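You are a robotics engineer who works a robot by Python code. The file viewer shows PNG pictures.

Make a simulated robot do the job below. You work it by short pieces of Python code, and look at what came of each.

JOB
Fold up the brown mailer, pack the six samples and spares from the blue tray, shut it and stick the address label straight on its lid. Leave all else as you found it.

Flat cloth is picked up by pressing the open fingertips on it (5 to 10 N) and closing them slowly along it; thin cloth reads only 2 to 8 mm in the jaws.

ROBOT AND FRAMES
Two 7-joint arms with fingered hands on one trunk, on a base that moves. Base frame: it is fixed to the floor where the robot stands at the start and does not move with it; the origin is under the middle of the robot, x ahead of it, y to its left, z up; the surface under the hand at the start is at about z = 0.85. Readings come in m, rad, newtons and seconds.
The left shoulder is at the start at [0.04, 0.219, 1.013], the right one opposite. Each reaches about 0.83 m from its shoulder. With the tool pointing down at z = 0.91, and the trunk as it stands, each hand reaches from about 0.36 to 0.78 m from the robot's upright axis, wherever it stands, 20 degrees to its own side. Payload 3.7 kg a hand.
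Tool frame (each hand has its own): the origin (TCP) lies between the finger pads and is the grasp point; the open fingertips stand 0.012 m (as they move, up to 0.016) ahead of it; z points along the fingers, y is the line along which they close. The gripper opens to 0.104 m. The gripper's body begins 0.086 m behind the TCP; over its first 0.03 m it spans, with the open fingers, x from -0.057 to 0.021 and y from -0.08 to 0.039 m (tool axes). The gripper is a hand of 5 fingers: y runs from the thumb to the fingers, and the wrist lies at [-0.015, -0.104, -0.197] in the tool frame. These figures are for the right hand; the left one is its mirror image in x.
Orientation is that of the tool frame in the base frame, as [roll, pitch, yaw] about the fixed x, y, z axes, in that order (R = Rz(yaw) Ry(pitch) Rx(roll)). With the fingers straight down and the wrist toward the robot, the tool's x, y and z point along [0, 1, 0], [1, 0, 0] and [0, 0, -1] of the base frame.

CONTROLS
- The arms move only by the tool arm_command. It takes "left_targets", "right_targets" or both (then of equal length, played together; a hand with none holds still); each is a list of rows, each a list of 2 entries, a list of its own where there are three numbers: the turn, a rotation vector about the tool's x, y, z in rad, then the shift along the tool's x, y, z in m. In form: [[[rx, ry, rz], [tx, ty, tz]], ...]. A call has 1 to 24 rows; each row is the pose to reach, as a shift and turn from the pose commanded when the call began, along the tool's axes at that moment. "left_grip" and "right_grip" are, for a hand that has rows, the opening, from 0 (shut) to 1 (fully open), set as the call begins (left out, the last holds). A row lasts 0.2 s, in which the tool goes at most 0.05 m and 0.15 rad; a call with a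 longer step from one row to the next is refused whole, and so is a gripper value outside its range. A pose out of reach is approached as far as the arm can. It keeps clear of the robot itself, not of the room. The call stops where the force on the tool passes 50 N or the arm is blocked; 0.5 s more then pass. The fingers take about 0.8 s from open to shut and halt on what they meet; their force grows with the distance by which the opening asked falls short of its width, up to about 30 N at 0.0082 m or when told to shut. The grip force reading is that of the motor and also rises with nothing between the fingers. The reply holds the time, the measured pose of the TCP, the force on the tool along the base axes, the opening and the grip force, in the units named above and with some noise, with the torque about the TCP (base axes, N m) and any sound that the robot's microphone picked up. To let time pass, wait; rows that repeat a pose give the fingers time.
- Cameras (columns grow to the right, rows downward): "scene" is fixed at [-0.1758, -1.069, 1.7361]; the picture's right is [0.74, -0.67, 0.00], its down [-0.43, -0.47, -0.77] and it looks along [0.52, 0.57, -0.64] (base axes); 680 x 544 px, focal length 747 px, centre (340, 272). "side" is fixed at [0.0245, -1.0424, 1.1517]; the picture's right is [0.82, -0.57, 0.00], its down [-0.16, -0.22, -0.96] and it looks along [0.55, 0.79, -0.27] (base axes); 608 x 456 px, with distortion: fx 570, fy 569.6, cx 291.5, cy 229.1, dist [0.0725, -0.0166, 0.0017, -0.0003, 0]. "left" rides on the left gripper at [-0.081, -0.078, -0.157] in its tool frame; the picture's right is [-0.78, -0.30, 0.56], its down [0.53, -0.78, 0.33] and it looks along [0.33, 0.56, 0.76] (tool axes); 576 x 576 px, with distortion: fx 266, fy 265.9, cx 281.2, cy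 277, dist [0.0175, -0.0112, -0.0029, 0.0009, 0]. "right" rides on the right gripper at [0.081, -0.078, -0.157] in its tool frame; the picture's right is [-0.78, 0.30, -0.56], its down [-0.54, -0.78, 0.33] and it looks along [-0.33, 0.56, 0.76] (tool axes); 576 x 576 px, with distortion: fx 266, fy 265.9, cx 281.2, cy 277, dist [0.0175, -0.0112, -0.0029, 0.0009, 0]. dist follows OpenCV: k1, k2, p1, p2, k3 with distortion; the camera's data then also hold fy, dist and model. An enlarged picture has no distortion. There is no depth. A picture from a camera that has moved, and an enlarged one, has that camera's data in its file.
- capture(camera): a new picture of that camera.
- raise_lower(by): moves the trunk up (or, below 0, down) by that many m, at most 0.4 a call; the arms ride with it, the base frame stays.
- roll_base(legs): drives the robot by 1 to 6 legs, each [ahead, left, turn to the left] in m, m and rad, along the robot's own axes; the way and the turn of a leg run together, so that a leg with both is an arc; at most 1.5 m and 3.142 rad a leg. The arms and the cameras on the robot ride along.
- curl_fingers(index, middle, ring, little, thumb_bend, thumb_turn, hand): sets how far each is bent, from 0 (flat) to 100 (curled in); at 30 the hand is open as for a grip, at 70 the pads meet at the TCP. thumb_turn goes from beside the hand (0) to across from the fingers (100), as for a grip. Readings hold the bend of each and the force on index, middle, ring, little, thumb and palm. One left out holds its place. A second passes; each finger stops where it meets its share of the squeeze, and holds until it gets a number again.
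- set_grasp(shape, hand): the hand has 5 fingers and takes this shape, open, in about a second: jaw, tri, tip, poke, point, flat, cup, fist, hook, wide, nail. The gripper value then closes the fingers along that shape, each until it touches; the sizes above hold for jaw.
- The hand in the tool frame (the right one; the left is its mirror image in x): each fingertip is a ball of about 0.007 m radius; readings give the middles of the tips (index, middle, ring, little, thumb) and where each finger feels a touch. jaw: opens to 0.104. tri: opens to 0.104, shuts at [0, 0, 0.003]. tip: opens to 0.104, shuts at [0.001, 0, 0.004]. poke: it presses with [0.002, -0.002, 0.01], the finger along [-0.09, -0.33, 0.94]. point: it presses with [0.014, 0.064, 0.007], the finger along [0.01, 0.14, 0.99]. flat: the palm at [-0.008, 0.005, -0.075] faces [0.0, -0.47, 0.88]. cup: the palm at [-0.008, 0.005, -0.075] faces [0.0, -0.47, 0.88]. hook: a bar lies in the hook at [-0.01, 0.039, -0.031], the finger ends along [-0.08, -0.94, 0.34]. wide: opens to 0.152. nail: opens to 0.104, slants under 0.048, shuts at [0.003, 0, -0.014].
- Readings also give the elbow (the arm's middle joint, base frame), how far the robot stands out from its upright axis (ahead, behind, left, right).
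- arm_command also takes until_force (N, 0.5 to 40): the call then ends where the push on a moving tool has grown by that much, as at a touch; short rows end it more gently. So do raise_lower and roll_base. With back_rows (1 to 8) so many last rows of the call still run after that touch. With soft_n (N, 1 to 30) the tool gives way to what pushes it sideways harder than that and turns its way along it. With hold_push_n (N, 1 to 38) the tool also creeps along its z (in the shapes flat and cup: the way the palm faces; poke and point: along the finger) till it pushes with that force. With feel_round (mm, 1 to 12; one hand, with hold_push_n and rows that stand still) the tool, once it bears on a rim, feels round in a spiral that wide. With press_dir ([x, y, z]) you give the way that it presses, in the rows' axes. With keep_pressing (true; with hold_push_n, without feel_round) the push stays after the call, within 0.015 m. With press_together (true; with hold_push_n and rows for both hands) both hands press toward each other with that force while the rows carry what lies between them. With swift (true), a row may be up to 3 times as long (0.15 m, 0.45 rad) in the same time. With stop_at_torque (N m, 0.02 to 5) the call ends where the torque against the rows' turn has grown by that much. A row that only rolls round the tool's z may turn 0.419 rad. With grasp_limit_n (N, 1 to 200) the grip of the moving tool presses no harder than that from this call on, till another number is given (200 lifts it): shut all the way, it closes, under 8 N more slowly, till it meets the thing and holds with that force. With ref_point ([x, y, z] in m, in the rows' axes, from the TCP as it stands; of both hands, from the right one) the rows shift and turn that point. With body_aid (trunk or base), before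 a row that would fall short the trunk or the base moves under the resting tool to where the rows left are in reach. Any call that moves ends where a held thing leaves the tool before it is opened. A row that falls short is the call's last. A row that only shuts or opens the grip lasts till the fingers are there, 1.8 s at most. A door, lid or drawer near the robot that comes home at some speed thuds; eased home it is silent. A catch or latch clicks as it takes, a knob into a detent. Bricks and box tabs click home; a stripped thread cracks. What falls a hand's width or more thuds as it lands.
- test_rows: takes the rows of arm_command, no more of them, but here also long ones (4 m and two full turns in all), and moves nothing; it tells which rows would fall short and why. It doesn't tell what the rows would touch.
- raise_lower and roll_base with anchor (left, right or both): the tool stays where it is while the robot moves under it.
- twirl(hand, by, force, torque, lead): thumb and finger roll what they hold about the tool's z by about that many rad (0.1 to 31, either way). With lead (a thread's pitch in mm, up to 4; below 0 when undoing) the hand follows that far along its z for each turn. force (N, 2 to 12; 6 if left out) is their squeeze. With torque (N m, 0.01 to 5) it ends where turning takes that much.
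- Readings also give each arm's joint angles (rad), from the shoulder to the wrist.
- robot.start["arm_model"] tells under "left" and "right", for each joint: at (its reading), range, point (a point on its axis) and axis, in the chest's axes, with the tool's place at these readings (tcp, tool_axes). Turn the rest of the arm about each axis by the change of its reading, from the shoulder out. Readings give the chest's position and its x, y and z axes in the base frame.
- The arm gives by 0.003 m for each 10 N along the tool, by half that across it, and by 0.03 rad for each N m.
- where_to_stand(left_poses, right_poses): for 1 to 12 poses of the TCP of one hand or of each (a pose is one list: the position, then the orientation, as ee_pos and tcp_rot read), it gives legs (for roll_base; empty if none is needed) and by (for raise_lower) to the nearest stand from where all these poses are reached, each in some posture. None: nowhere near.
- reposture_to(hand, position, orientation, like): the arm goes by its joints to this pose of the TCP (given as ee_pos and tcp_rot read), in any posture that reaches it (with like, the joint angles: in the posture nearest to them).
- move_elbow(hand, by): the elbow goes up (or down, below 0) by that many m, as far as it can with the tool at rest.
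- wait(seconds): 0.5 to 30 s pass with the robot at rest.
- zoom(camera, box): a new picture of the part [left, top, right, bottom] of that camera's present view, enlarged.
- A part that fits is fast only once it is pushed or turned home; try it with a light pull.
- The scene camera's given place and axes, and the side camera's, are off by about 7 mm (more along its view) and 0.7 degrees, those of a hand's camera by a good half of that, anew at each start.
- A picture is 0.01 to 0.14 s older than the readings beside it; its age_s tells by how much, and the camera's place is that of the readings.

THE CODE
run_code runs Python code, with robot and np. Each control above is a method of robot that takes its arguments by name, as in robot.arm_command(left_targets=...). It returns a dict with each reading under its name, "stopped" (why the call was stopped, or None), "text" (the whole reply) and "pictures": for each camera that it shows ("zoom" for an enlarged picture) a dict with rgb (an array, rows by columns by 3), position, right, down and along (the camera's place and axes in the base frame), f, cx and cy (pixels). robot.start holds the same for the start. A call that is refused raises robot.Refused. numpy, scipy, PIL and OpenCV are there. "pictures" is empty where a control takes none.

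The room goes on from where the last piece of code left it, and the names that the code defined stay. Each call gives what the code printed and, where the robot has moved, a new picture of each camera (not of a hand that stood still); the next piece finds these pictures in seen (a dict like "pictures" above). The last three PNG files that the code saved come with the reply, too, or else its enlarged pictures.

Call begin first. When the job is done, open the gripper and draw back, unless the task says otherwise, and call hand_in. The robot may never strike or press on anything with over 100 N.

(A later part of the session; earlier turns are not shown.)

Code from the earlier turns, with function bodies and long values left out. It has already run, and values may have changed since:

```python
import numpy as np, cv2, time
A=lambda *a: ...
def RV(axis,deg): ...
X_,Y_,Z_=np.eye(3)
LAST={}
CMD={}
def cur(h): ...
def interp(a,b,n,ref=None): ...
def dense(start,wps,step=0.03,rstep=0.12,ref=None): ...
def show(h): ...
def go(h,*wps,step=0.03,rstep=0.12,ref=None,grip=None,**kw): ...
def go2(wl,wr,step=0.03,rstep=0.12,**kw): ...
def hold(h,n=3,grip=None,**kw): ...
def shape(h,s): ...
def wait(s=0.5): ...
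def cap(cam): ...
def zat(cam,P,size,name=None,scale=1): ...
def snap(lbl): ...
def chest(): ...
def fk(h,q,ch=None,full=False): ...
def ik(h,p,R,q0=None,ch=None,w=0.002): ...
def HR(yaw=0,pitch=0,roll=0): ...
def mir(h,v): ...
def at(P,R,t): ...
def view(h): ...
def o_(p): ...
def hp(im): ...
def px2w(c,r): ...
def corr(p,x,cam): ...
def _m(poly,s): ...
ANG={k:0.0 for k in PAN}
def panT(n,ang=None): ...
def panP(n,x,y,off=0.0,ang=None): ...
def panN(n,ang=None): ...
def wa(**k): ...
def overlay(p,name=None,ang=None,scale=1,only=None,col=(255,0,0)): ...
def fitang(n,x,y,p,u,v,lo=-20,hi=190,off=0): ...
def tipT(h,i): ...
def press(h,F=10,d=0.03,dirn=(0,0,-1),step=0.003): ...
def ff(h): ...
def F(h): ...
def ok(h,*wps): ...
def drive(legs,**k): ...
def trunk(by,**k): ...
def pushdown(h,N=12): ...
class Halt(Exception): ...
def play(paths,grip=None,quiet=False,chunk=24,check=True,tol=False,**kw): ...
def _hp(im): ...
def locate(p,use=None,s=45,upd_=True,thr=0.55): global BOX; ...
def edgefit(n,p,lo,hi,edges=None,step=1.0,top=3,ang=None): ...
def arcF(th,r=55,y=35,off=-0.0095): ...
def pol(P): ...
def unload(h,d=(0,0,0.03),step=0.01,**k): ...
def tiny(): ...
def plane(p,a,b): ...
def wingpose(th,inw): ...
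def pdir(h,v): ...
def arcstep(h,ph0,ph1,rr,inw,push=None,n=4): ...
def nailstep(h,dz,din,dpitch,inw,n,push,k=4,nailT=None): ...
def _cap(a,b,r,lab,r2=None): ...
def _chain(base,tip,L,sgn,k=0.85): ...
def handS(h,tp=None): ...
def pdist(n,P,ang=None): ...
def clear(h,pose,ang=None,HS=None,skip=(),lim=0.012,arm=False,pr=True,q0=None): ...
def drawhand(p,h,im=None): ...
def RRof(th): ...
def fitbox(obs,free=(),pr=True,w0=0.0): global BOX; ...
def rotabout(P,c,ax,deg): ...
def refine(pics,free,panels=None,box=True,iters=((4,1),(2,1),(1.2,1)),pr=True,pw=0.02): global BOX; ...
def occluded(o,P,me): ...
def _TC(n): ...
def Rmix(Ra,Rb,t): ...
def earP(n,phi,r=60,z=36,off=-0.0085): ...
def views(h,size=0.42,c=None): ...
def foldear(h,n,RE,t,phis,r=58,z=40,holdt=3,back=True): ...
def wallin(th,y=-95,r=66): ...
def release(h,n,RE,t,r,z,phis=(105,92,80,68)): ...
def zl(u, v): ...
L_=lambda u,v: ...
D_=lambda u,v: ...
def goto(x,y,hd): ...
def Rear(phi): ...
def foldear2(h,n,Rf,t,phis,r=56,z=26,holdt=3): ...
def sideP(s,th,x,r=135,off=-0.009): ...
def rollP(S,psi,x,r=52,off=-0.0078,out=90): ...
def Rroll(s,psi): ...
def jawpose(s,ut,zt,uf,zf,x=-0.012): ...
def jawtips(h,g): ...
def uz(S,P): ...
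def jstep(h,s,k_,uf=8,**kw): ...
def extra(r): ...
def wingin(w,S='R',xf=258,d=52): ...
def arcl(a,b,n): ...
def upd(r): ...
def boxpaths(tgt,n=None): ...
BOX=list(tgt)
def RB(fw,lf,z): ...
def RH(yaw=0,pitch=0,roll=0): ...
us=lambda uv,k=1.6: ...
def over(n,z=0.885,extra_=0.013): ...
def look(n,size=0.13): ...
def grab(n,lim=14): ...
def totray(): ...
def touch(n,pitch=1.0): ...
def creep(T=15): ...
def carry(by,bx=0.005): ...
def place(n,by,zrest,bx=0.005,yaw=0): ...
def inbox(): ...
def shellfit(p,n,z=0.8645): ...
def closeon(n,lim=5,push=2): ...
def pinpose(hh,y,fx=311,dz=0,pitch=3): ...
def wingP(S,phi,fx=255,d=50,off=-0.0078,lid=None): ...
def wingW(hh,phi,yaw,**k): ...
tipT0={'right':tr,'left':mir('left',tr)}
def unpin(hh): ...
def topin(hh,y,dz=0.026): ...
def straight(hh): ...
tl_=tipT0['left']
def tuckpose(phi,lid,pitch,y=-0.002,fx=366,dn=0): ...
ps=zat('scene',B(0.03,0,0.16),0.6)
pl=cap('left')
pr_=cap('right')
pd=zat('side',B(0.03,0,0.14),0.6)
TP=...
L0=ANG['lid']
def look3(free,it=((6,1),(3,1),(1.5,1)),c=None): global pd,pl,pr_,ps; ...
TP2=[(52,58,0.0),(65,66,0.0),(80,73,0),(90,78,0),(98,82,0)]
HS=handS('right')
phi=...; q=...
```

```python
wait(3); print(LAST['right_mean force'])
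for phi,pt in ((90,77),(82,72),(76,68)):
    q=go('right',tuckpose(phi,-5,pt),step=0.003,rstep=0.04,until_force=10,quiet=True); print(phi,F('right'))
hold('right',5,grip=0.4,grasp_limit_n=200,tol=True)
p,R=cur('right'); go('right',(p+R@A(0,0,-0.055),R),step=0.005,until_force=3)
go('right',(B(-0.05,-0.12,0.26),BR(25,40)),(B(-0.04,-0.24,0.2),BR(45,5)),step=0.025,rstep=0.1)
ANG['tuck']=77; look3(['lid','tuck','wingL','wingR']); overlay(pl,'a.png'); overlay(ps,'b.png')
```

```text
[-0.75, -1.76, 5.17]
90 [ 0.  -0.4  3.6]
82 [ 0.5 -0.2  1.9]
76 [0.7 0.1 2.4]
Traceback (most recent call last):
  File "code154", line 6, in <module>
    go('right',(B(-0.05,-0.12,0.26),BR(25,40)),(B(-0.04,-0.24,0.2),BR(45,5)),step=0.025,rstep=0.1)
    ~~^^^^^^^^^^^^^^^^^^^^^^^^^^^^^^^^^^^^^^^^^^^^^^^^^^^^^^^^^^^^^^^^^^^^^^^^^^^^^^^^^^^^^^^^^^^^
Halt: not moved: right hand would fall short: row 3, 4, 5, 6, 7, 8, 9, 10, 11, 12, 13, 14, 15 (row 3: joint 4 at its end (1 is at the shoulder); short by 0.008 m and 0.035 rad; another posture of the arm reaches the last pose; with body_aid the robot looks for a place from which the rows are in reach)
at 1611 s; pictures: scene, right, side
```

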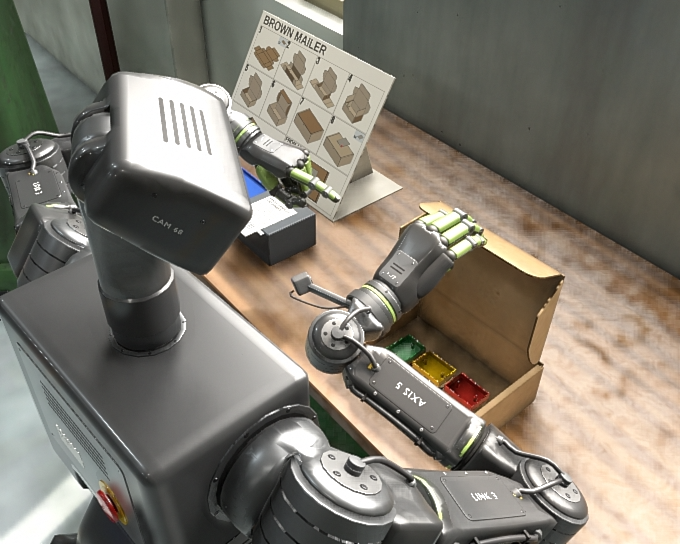

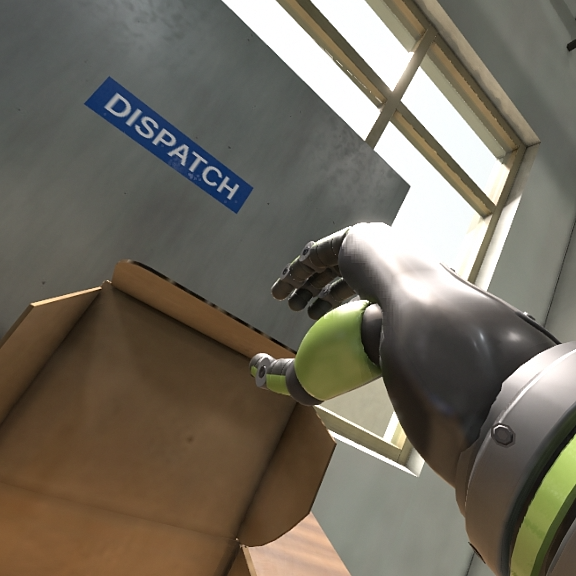

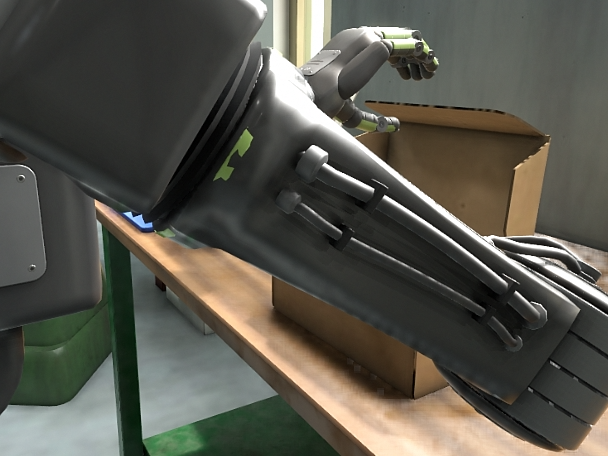

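```python
ANG['tuck']=76; print(toB(cur('right')[0]))
wps=[(B(-0.012,-0.02,0.295),BR(5,45)),(B(-0.025,-0.10,0.29),BR(25,22)),(B(-0.04,-0.22,0.24),BR(45,8))]
for w in dense(cur('right'),wps,0.05,0.25): clear('right',w,arm=True,lim=0.03)
go('right',*wps,step=0.025,rstep=0.1)
look3(['lid','tuck','wingL','wingR']); overlay(pl,'a.png'); overlay(ps,'b.png')
```

```text
[-0.0053 -0.002   0.2739]
[] ikerr 0.0000 q [ 0.98  0.26 -1.19  2.37 -0.51 -1.82  1.  ]
[] ikerr 0.0000 q [ 1.02  0.21 -0.97  2.4  -0.2  -1.93  0.89]
[] ikerr 0.0000 q [ 1.04  0.33 -0.79  2.44  0.16 -1.9   0.84]
[] ikerr 0.0001 q [ 1.04  0.44 -0.61  2.43  0.51 -1.85  0.78]
[] ikerr 0.0001 q [ 1.02  0.49 -0.43  2.36  0.8  -1.85  0.65]
[] ikerr 0.0001 q [ 0.92  0.58 -0.27  2.32  1.01 -1.8   0.45]
[] ikerr 0.0001 q [ 0.82  0.54 -0.05  2.25  1.12 -1.91  0.2 ]
[] ikerr 0.0001 q [ 0.76  0.59  0.05  2.15  1.26 -1.96  0.  ]
BOX [ 0.4729 -0.5949 -1.3553] {'lid': -6.1, 'tuck': 73.8, 'wingL': 75.5, 'wingR': 78.8} n 1287 med 1.07
at 1616 s; pictures: scene, right, side, a.png, b.png
```

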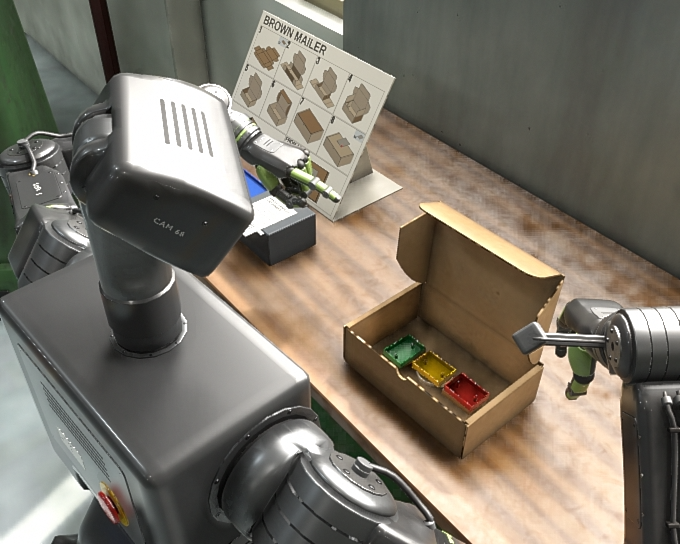

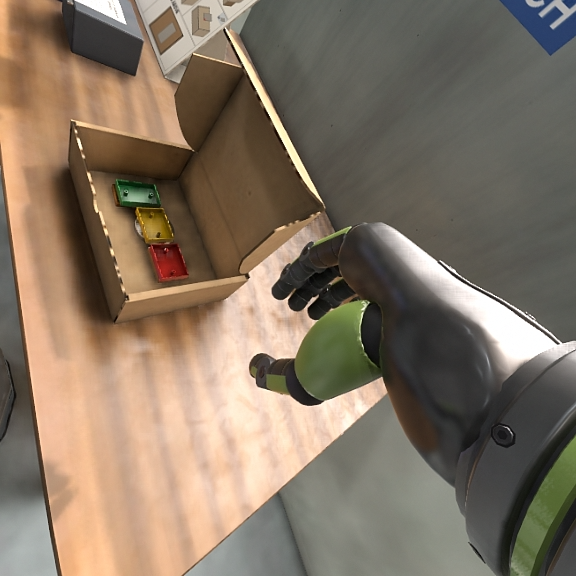

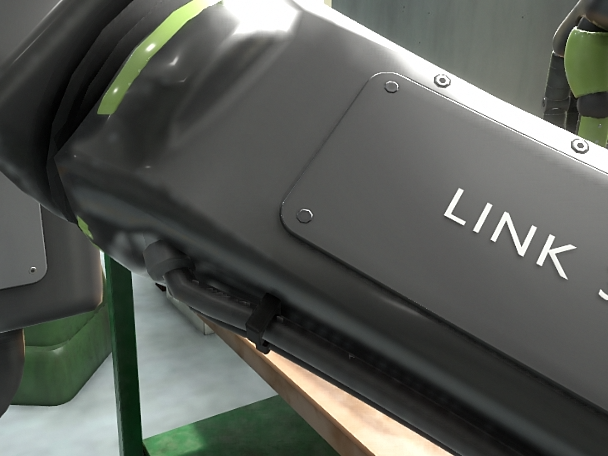

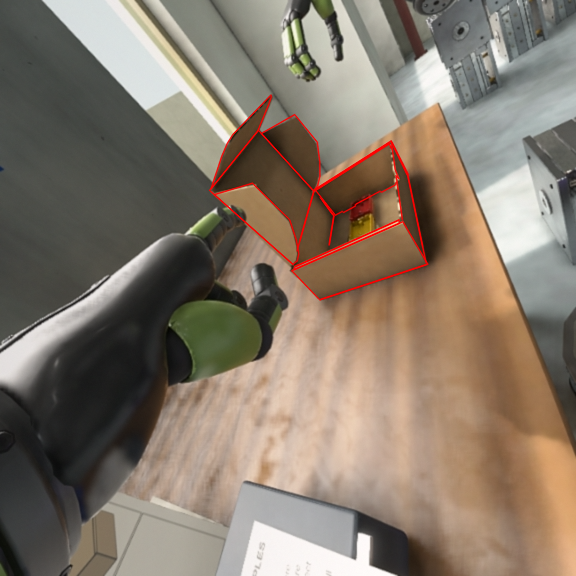

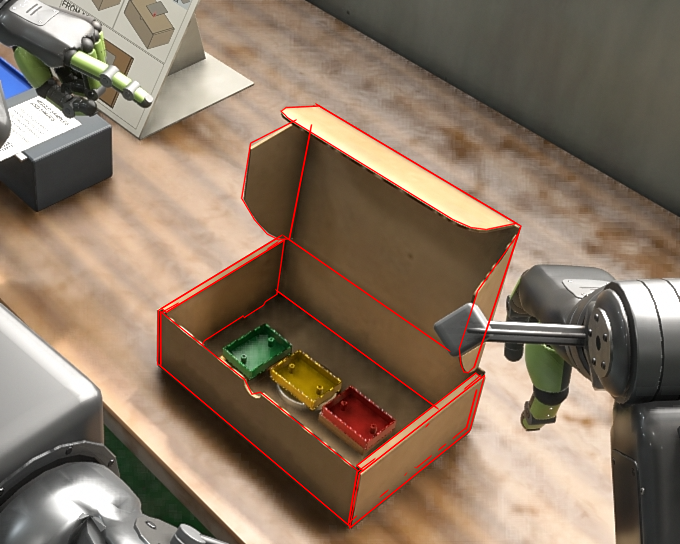

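```python
go('right',(B(-0.06,-0.26,0.22),BR(45,8)),step=0.02)
straight('right'); tr=tipT0['right']
print(LAST['right_fingertips'])
def sq(hh,phi,lid,yaw=42,pitch=12,roll=55,fx=275,d=46,off=-0.0082):
    S='L' if hh=='left' else 'R'; s=1 if hh=='left' else -1
    return at(wingP(S,phi,fx=fx,d=d,off=off,lid=lid),BR(-s*yaw,pitch,-s*roll),tipT0[hh])
for dx in (0.0,-0.06):
    ch=(chest()[0]+A(dx,0,0),chest()[1])
    for hh in ('left','right'):
        for lid in (-6,25,55):
            q_,e=ik(hh,*sq(hh,96,lid),ch=ch); print(dx,hh,lid,round(e,4),q_.round(2),fk(hh,q_,ch,True)[2][[3,5]].round(2).tolist())
for phi,lid in ((60,-6),(78,-6),(96,-6),(96,20),(96,40),(96,50),(96,56)):
    for hh in ('left','right'):
        print(phi,lid,hh,end=' '); clear(hh,sq(hh,phi,lid),ang=wa(lid=lid,wingL=max(phi,76),wingR=max(phi,79)),skip=('index_tip',),lim=0.02)
tiny()
```

```text
right [ 0.0117  0.0972 -0.027 ] [0.0, 100.0, 100.0, 100.0, 98.0, 87.0]
[[0.0117, 0.0972, -0.027], [-0.0103, -0.0075, -0.0585], [-0.0246, -0.0108, -0.063], [-0.0378, -0.0093, -0.0666], [0.0185, 0.0297, -0.0274]]
0.0 left -6 0.0 [ 1.01  1.13 -1.1   1.75  2.4  -0.88 -0.14] [[0.18, -0.09, 1.1], [0.44, -0.23, 1.1]]
0.0 left 25 0.0001 [ 0.85  1.27 -1.09  1.94  2.45 -0.76 -0.26] [[0.13, -0.08, 1.11], [0.38, -0.23, 1.07]]
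0.0 left 55 0.0 [ 0.69  1.29 -1.14  1.96  2.52 -0.67 -0.48] [[0.12, -0.07, 1.1], [0.35, -0.23, 1.01]]
0.0 right -6 0.0 [ 0.4   0.63 -0.03  1.84  1.72 -1.43  0.24] [[0.17, -1.0, 0.95], [0.42, -0.95, 1.1]]
0.0 right 25 0.0 [ 0.13  0.64  0.08  2.02  1.72 -1.39  0.19] [[0.1, -1.0, 0.93], [0.36, -0.95, 1.06]]
0.0 right 55 0.0 [-0.06  0.58  0.12  2.03  1.69 -1.36  0.03] [[0.05, -0.99, 0.91], [0.33, -0.95, 1.01]]
-0.06 left -6 0.0 [ 1.1   0.96 -1.12  1.48  2.38 -1.   -0.17] [[0.16, -0.12, 1.1], [0.44, -0.23, 1.1]]
-0.06 left 25 0.0 [ 0.95  1.11 -1.11  1.7   2.41 -0.87 -0.24] [[0.12, -0.1, 1.09], [0.38, -0.23, 1.07]]
-0.06 left 55 0.0 [ 0.8   1.14 -1.14  1.74  2.46 -0.79 -0.41] [[0.1, -0.09, 1.08], [0.35, -0.23, 1.01]]
-0.06 right -6 0.0 [ 0.59  0.54 -0.11  1.58  1.66 -1.48  0.15] [[0.16, -0.97, 0.96], [0.42, -0.95, 1.1]]
-0.06 right 25 0.0 [ 0.34  0.59 -0.04  1.79  1.69 -1.41  0.14] [[0.1, -0.99, 0.94], [0.36, -0.95, 1.06]]
-0.06 right 55 0.0 [ 0.16  0.57 -0.    1.82  1.67 -1.37  0.01] [[0.05, -0.98, 0.92], [0.33, -0.95, 1.01]]
60 -6 left [] 
60 -6 right [] 
78 -6 left [(15, 'wingL', 'index')] 
78 -6 right [(17, 'wingR', 'index')] 
96 -6 left [(14, 'wingL', 'index')] 
96 -6 right [(15, 'wingR', 'index')] 
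96 20 left [(14, 'wingL', 'index')] 
96 20 right [(15, 'wingR', 'index')] 
96 40 left [(14, 'wingL', 'index')] 
96 40 right [(15, 'wingR', 'index')] 
96 50 left [(14, 'wingL', 'index')] 
96 50 right [(15, 'wingR', 'index')] 
96 56 left [(14, 'wingL', 'index')] 
96 56 right [(15, 'wingR', 'index')]
at 1622 s; pictures: scene, right, side, z.png
```

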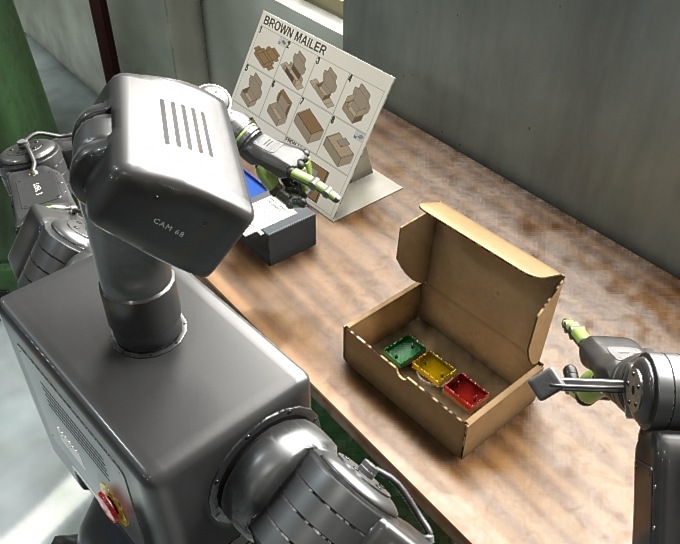

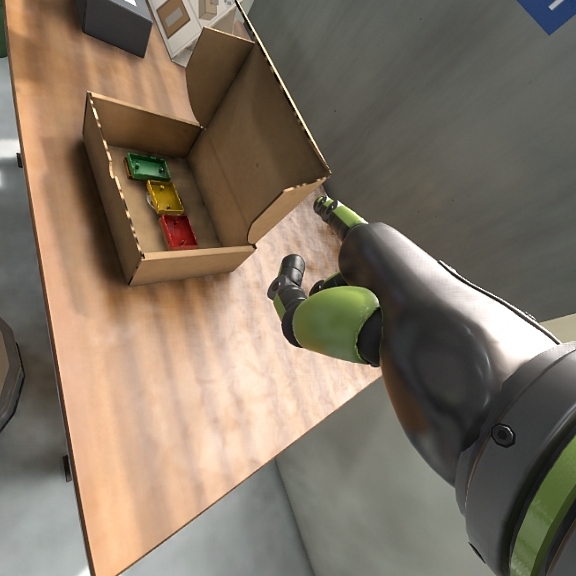

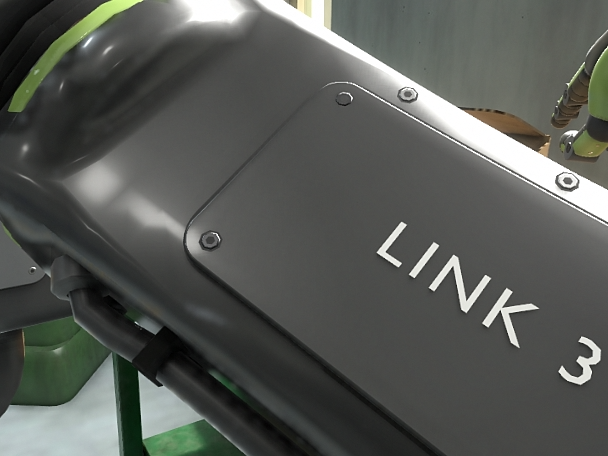

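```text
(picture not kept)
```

```python
L0=ANG['lid']; KW=dict(yaw=38,pitch=12,roll=55)
def out(hh,w,dy,dx=0,dz=0):
    s=1 if hh=='left' else -1; return (w[0]+RV(Z_,BOX[2])@A(dx,s*dy,dz),w[1])
W={hh:[out(hh,sq(hh,60,L0,**KW),0.04,-0.02),sq(hh,60,L0,**KW)] for hh in ('left','right')}
for hh in W:
    for w in dense(cur(hh),W[hh],0.06,0.3): clear(hh,w,arm=True,lim=0.03,pr=True)
go2(W['left'][:1],W['right'][:1],step=0.025,rstep=0.1)
go2(W['left'][1:],W['right'][1:],step=0.005,until_force=3)
look3(['lid','tuck','wingL','wingR'],it=((3,1),(1.5,1))); L0=ANG['lid']
for hh in W: tipT0[hh]=tipT(hh,0)
def both(phi,lid,uf=5,step=0.003):
    P={hh:dense(cur(hh),[sq(hh,phi,lid,**KW)],step,0.03) for hh in ('left','right')}
    n=max(len(v) for v in P.values()); P={hh:interp(cur(hh),sq(hh,phi,lid,**KW),n) for hh in P}
    q=play(P,until_force=uf,quiet=True); wait(0.5)
    print(phi,round(lid,1),'L',LAST['left_mean force'],ff('left')[0],'R',LAST['right_mean force'],ff('right')[0],q['stopped'] or ''); return q
for phi in (72,82,90,98):
    q=both(phi,L0)
    if q['stopped']: break
ANG.update(wingL=95,wingR=95); look3(['lid','tuck','wingL','wingR']); overlay(ps,'a.png'); save(np.hstack([overlay(pl),overlay(pr_)]),'b.png')
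print(LAST['left_touch'],LAST['right_touch'],tipT('left',0),tipT('right',0))
```

```text
[] ikerr 0.0000 q [ 0.91  1.28 -0.87  1.59  2.41 -1.14 -0.98]
[] ikerr 0.0000 q [ 0.91  1.28 -0.92  1.63  2.44 -1.09 -0.73]
[] ikerr 0.0000 q [ 0.91  1.28 -0.96  1.68  2.47 -1.02 -0.49]
[] ikerr 0.0000 q [ 0.91  1.28 -1.02  1.74  2.51 -0.93 -0.25]
[(11, 'wingL', 'index_tip')] ikerr 0.0000 q [ 0.99  1.18 -1.08  1.74  2.41 -0.86 -0.15]
[] ikerr 0.0000 q [ 0.48  0.93  0.08  2.09  1.57 -1.57  0.04]
[] ikerr 0.0000 q [ 0.41  0.86  0.11  2.    1.65 -1.54  0.09]
[] ikerr 0.0000 q [ 0.34  0.78  0.13  1.91  1.72 -1.51  0.14]
[] ikerr 0.0000 q [ 0.28  0.7   0.15  1.83  1.79 -1.48  0.18]
[(14, 'wingR', 'index_tip')] ikerr 0.0000 q [ 0.37  0.65  0.02  1.83  1.71 -1.42  0.24]
BOX [ 0.4736 -0.5959 -1.5769] {'lid': -5.6, 'tuck': 73.3, 'wingL': 76.4, 'wingR': 77.9} n 1455 med 1.19
72 -5.6 L [-0.24, -0.43, -0.06] 0.0 R [-0.07, 0.38, 0.25] 0.0 
82 -5.6 L [0.26, 0.57, 0.13] 0.5 R [0.46, -0.46, -0.1] 0.1 
90 -5.6 L [0.72, 1.13, -0.08] 1.0 R [0.18, -0.46, -0.13] 0.4 
98 -5.6 L [-0.48, 0.91, 0.16] 1.2 R [0.22, -0.45, 0.58] 1.0 
BOX [ 0.4737 -0.5959 -1.3247] {'lid': -7.2, 'tuck': 73.4, 'wingL': 97.0, 'wingR': 92.4} n 1386 med 1.21
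[[-0.0141, 0.1029, -0.0229], None, None, None, None] [[0.0136, 0.1043, -0.0237], None, None, None, None] [-0.0095  0.0965 -0.0242] [ 0.0085  0.0981 -0.0264]
at 1634 s; pictures: scene, right, left, side, a.png, b.png
```

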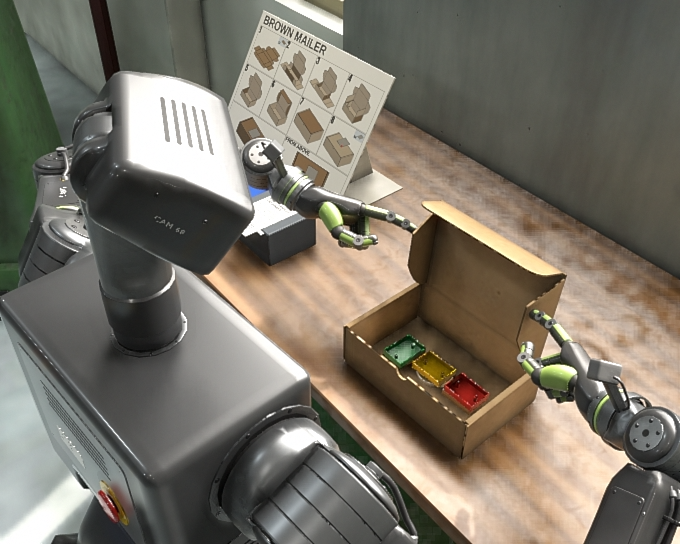

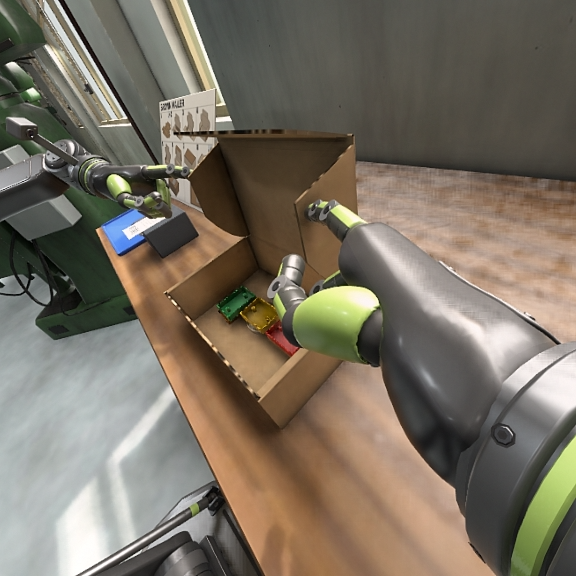

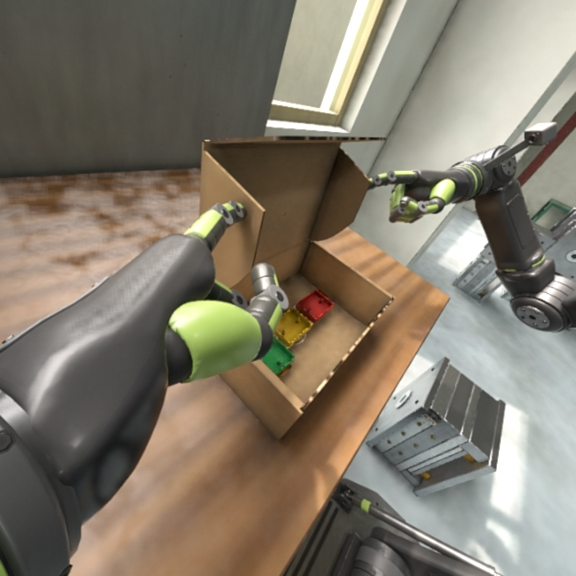

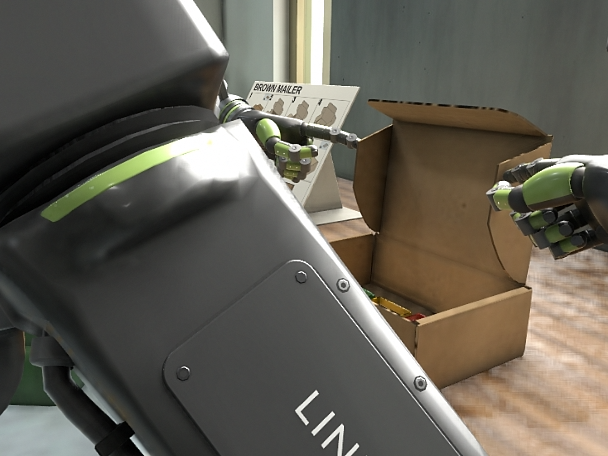

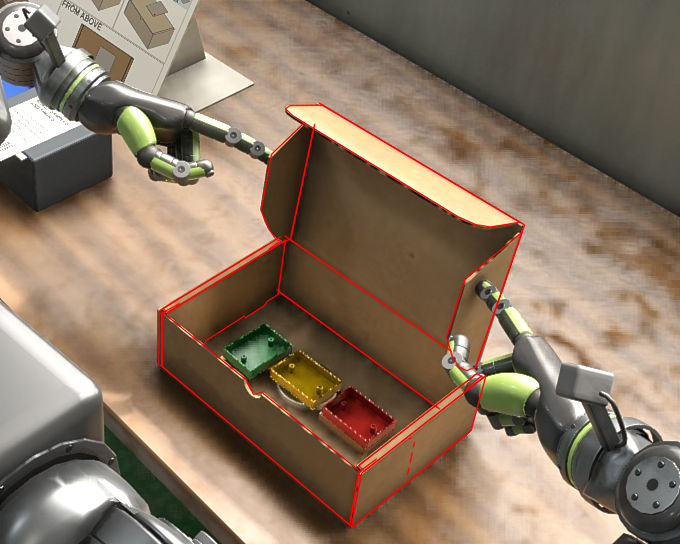

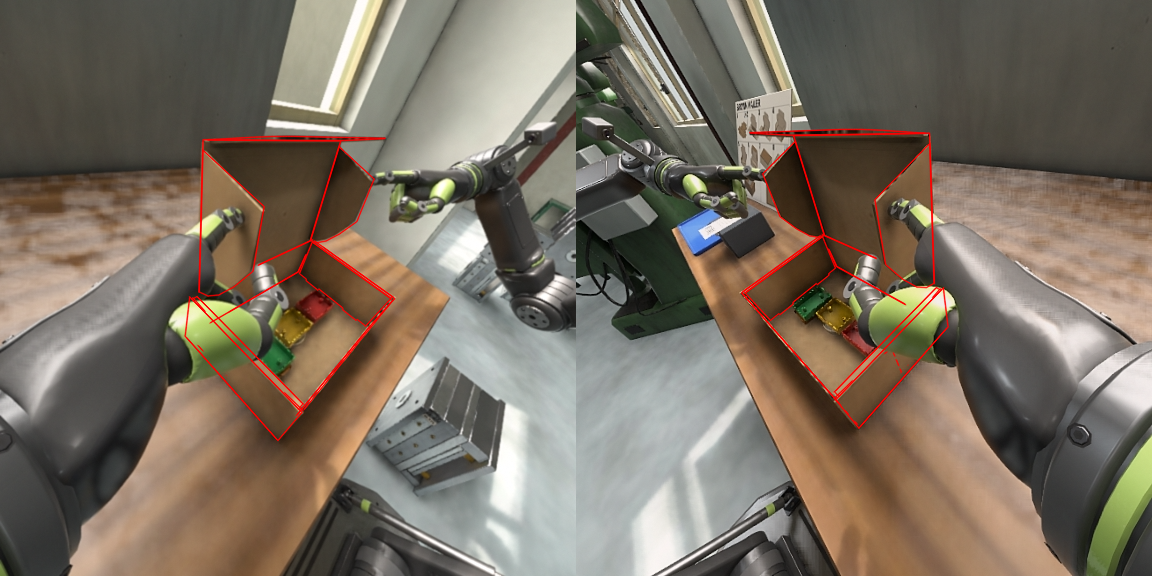

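```python
def both(phi,lid,uf=5,step=0.003,dR=3):
    T={hh:sq(hh,phi+(dR if hh=='right' else 0),lid,**KW) for hh in ('left','right')}
    n=max(len(dense(cur(hh),[T[hh]],step,0.03)) for hh in T); P={hh:interp(cur(hh),T[hh],n) for hh in T}
    q=play(P,until_force=uf,quiet=True); wait(0.5)
    print(phi,round(lid,1),'L',LAST['left_mean force'],ff('left')[0],'R',LAST['right_mean force'],ff('right')[0],q['stopped'] or ''); return q
for lid in (-5.6,0,5,10,15):
    q=both(99,lid)
    if q['stopped']: break
ANG.update(lid=8,wingL=97,wingR=96); look3(['lid','tuck','wingL','wingR'],it=((12,1),(8,1),(5,1),(3,1),(1.5,1))); overlay(ps,'a.png'); save(np.hstack([overlay(pl),overlay(pr_)]),'b.png')
```

```text
99 -5.6 L [-0.46, 1.11, 0.13] 0.8 R [0.44, -0.81, -0.28] 0.8 
99 0 L [0.11, 0.51, -0.38] 0.9 R [0.15, -0.38, 0.08] 0.9 
99 5 L [0.02, -0.21, -0.25] 0.0 R [0.04, 0.02, -0.06] 0.0 
99 10 L [0.0, -0.32, -0.41] 0.0 R [0.15, 0.24, 0.27] 0.1 
99 15 L [-0.2, 0.59, 0.04] 0.0 R [-0.17, 0.07, 0.52] 0.0 
BOX [ 0.4723 -0.5974 -1.6993] {'lid': -6.9, 'tuck': 90.4, 'wingL': 77.8, 'wingR': 93.5} n 1212 med 0.89
at 1644 s; pictures: scene, right, left, side, a.png, b.png
```

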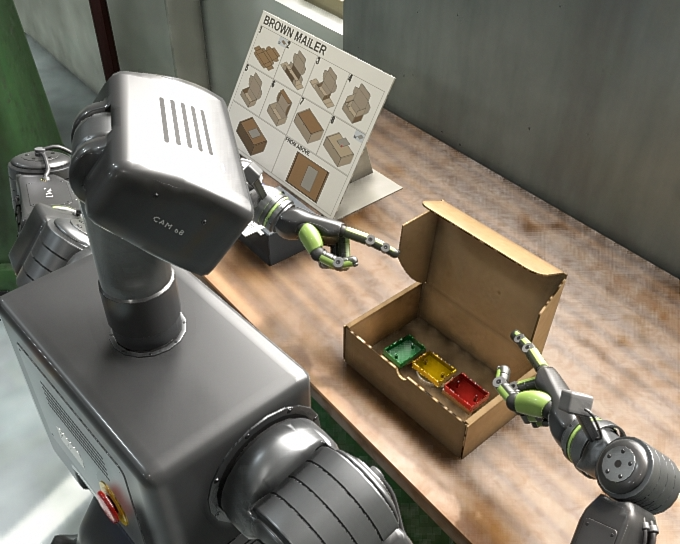

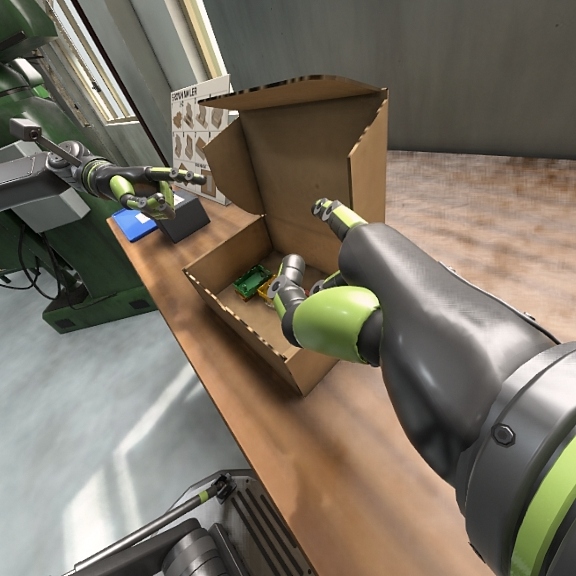

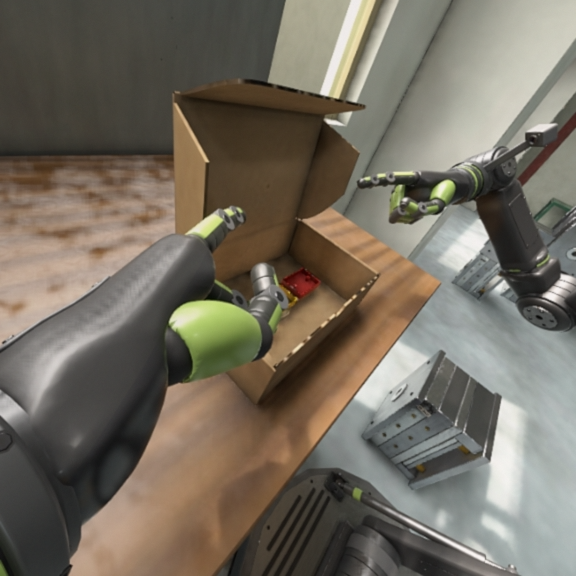

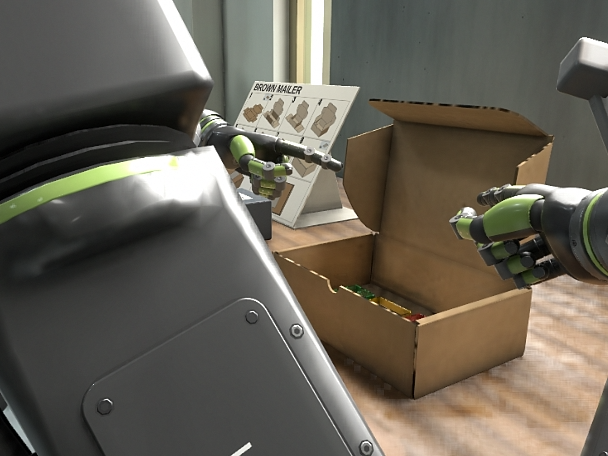

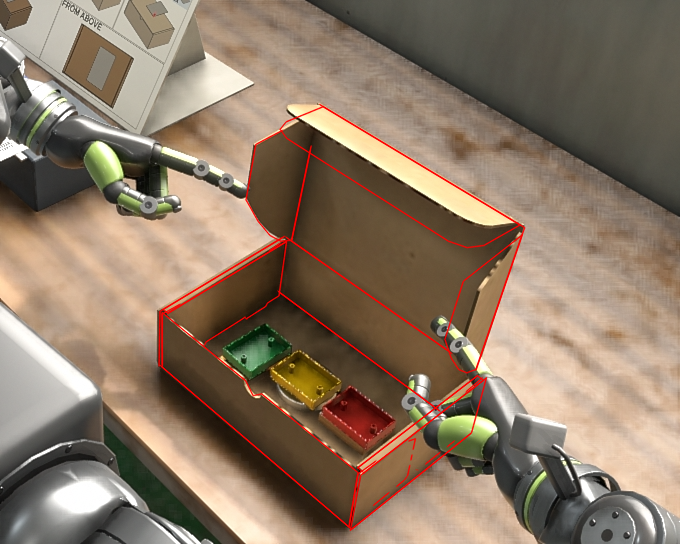

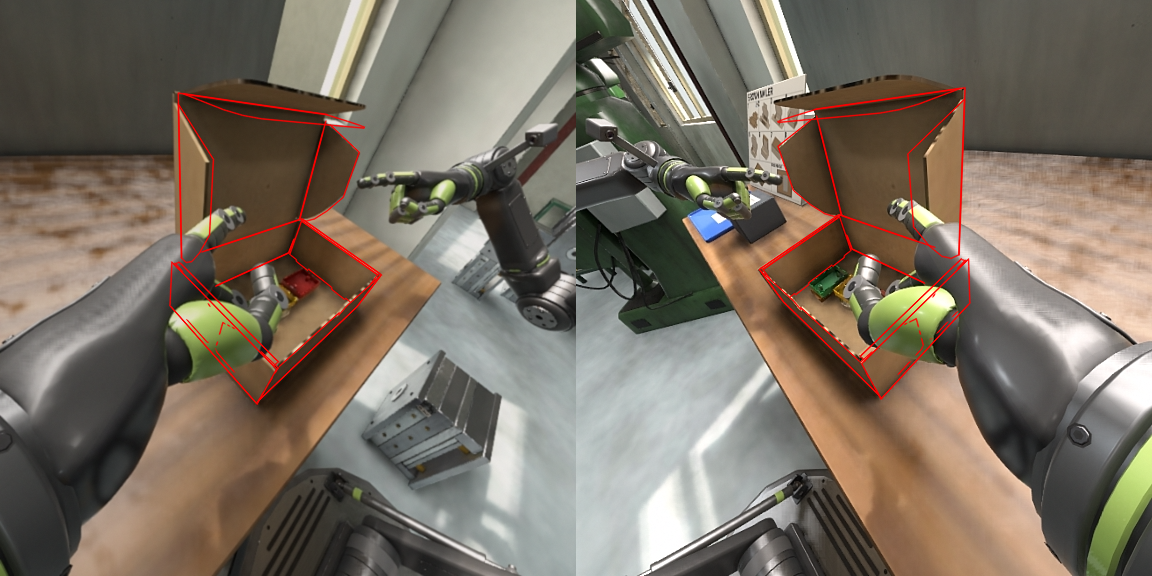

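```python
go2([out('left',cur('left'),0.03,-0.015),out('left',cur('left'),0.09,-0.02,0.03)],[out('right',cur('right'),0.03,-0.015),out('right',cur('right'),0.09,-0.02,0.03)],step=0.015)
go2([(B(0.0,0.24,0.22),BR(-25,10))],[(B(0.0,-0.24,0.22),BR(25,10))],step=0.025,rstep=0.1)
shape('left','tri'); shape('right','tri')
play({hh:[cur(hh)]*4 for hh in ('left','right')},grip={'left':0.45,'right':0.45},grasp_limit_n=200)
for hh in ('left','right'): print(LAST[hh+'_fingertips'])
drive([[-0.07,0,0]],anchor='both')
ANG.update(lid=-7,tuck=74,wingL=78,wingR=79); look3(['lid','tuck','wingL','wingR'])
def cradle(hh,phi,lid,yaw=20,rp=4,fx=279,d=45,off=-0.0082,dback=0.0):
    S='L' if hh=='left' else 'R'; s=1 if hh=='left' else -1
    R=RV(Z_,BOX[2])@RV(Y_,-(lid+rp))@HR(-s*yaw,0)
    P=wingP(S,phi,fx=fx,d=d,off=off,lid=lid)-dback*panN('lid',wa(lid=lid))
    return at(P,R,tipT(hh,4))
for shp in ('cur','jaw'):
  for phi,lid in ((78,-7),(96,-7),(96,25),(96,50)):
    for hh in ('right',):
        HS=None if shp=='cur' else handS(hh,jawtips(hh,0.45))
        print(shp,phi,lid,hh,end=' '); clear(hh,cradle(hh,phi,lid),ang=wa(lid=lid,wingL=phi,wingR=phi),HS=HS,lim=0.02,arm=True)
overlay(ps,'a.png')
```

```text
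[[-0.0081, 0.0305, 0.0048], [0.0088, 0.0304, 0.0031], [0.0252, -0.0064, -0.0547], [0.0366, -0.0072, -0.0623], [0.0, -0.032, 0.003]]
[[0.0079, 0.031, 0.0044], [-0.0094, 0.0294, 0.0037], [-0.0234, -0.0068, -0.0552], [-0.0362, -0.0088, -0.0619], [-0.0001, -0.0306, 0.0023]]
base [-0.0642, -0.6, 0.007] None 
BOX [ 0.4734 -0.5956 -1.3824] {'lid': -7.3, 'tuck': 72.7, 'wingL': 76.1, 'wingR': 77.7} n 1109 med 0.99
cur 78 -7 right [(-1, 'wingR', 'thumb_tip'), (5, 'lid', 'index_tip'), (16, 'tuck', 'thenar')] ikerr 0.0000 q [ 1.24  0.35 -0.69  1.37  0.82 -1.62  0.31]
cur 96 -7 right [(0, 'wingR', 'thumb_tip'), (1, 'lid', 'index_tip'), (5, 'tuck', 'thenar')] ikerr 0.0000 q [ 1.24  0.33 -0.7   1.38  0.81 -1.63  0.34]
cur 96 25 right [(0, 'wingR', 'thumb_tip'), (1, 'lid', 'index_tip'), (5, 'tuck', 'thenar')] ikerr 0.0000 q [ 0.79  0.51 -0.67  2.13  0.28 -1.41  0.52]
cur 96 50 right [(-33, 'table', 'elbow'), (0, 'wingR', 'thumb_tip'), (1, 'lid', 'index_tip'), (5, 'tuck', 'thenar')] ikerr 0.0001 q [ 0.18  0.39 -0.52  2.27 -0.39 -0.84  0.43]
jaw 78 -7 right [(-1, 'wingR', 'thumb_tip'), (5, 'lid', 'index_tip'), (16, 'tuck', 'thenar')] ikerr 0.0000 q [ 1.24  0.35 -0.69  1.37  0.82 -1.62  0.31]
jaw 96 -7 right [(-1, 'wingR', 'thumb_tip'), (1, 'lid', 'index_tip'), (4, 'tuck', 'thenar')] ikerr 0.0000 q [ 1.24  0.33 -0.7   1.38  0.81 -1.63  0.34]
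jaw 96 25 right [(-1, 'wingR', 'thumb_tip'), (1, 'lid', 'index_tip'), (4, 'tuck', 'thenar')] ikerr 0.0000 q [ 0.79  0.51 -0.67  2.13  0.28 -1.41  0.52]
jaw 96 50 right [(-33, 'table', 'elbow'), (-1, 'wingR', 'thumb_tip'), (1, 'lid', 'index_tip'), (4, 'tuck', 'thenar')] ikerr 0.0001 q [ 0.18  0.39 -0.52  2.27 -0.39 -0.84  0.43]
at 1656 s; pictures: scene, right, left, side, a.png
```

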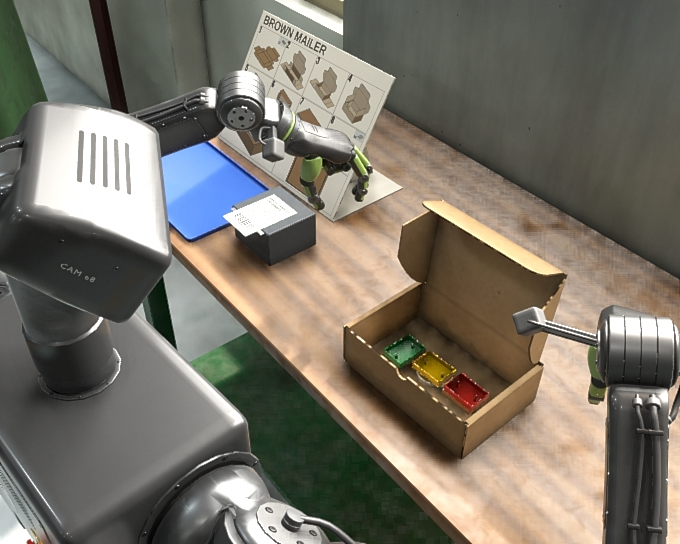

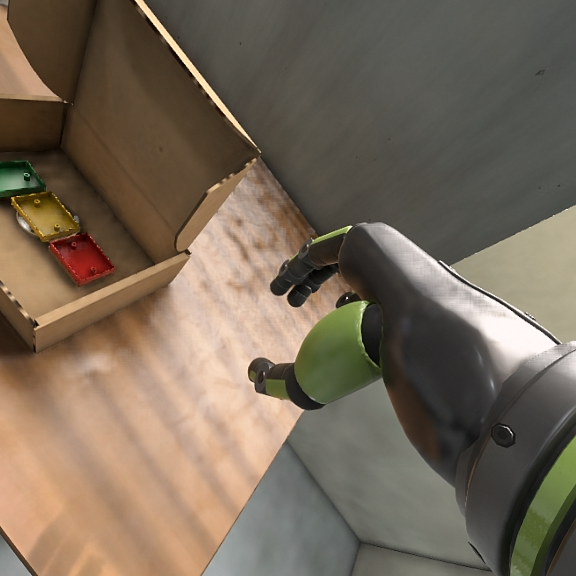

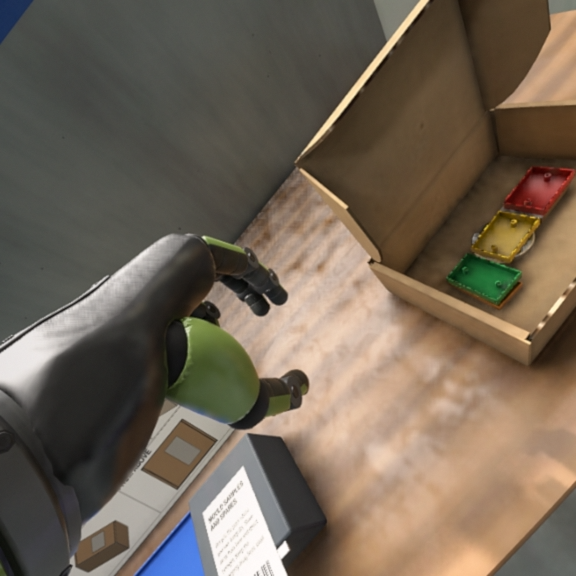

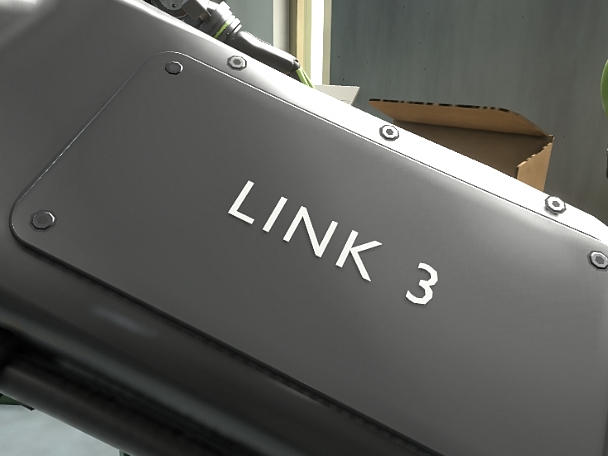

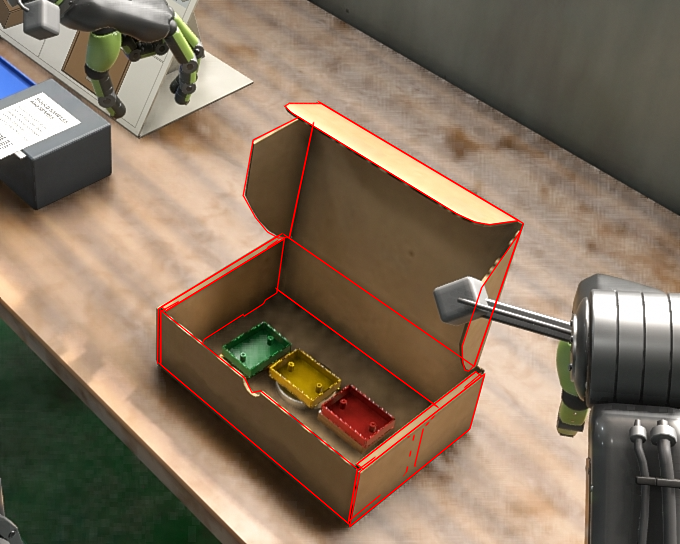

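```python
TT={hh:tipT(hh,4) for hh in ('left','right')}
def cradle(hh,phi,lid,yaw=20,rp=None,fx=279,d=45,off=-0.0082,dback=0.0):
    S='L' if hh=='left' else 'R'; s=1 if hh=='left' else -1
    rp=np.interp(lid,[-7,50],[3,-10]) if rp is None else rp
    R=RV(Z_,BOX[2])@RV(Y_,-(lid+rp))@HR(-s*yaw,0)
    P=wingP(S,phi,fx=fx,d=d,off=off,lid=lid)-dback*panN('lid',wa(lid=lid))
    return at(P,R,TT[hh])
for phi,lid in ((96,25),(96,50)): clear('right',cradle('right',phi,lid),ang=wa(lid=lid,wingL=phi,wingR=phi),lim=0.02)
def cboth(phi,lid,uf=5,step=0.003,dR=2,**k):
    T={hh:cradle(hh,phi+(dR if hh=='right' else 0),lid,**k) for hh in ('left','right')}
    n=max(len(dense(cur(hh),[T[hh]],step,0.03)) for hh in T); P={hh:interp(cur(hh),T[hh],n) for hh in T}
    q=play(P,until_force=uf,quiet=True); wait(0.5)
    print(phi,round(lid,1),'L',LAST['left_mean force'],A(ff('left'))[[0,1,4,5]],'R',LAST['right_mean force'],A(ff('right'))[[0,1,4,5]],q['stopped'] or ''); return q
L0=ANG['lid']
W={hh:[out(hh,cradle(hh,75,L0,dback=0.004),0.06),out(hh,cradle(hh,75,L0,dback=0.004),0.008)] for hh in ('left','right')}
go2(W['left'][:1],W['right'][:1],step=0.02,rstep=0.08)
q=go2(W['left'][1:],W['right'][1:],step=0.005,until_force=3); print(q['stopped'])
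for phi in (82,90,97):
    if q['stopped']: break
    q=cboth(phi,L0,dback=0.003)
ANG.update(wingL=95,wingR=95); look3(['lid','tuck','wingL','wingR'],it=((4,1),(2.5,1),(1.5,1))); overlay(ps,'a.png'); save(np.hstack([overlay(pl),overlay(pr_)]),'b.png')
```

```text
[(0, 'wingR', 'thumb_tip'), (1, 'lid', 'index_tip'), (5, 'tuck', 'thenar')] 
[(0, 'lid', 'index_tip'), (0, 'wingR', 'thumb_tip'), (3, 'tuck', 'thenar')] 
None
82 -7.3 L [-0.35, 0.52, 0.08] [0.  0.  0.7 0. ] R [-0.18, -0.47, 0.59] [0.1 0.  0.4 0. ] 
90 -7.3 L [-0.42, 0.74, -0.64] [0.  0.  1.2 0.1] R [0.71, -0.86, 0.51] [0.  0.  1.  0.1] 
97 -7.3 L [-0.42, 2.7, 0.62] [0.1 0.1 2.6 0. ] R [0.12, -1.99, 0.17] [0.1 0.1 1.6 0. ] 
BOX [ 0.4729 -0.5955 -1.1919] {'lid': -6.5, 'tuck': 72.6, 'wingL': 97.4, 'wingR': 97.4} n 939 med 0.82
at 1665 s; pictures: scene, right, left, side, a.png, b.png
```

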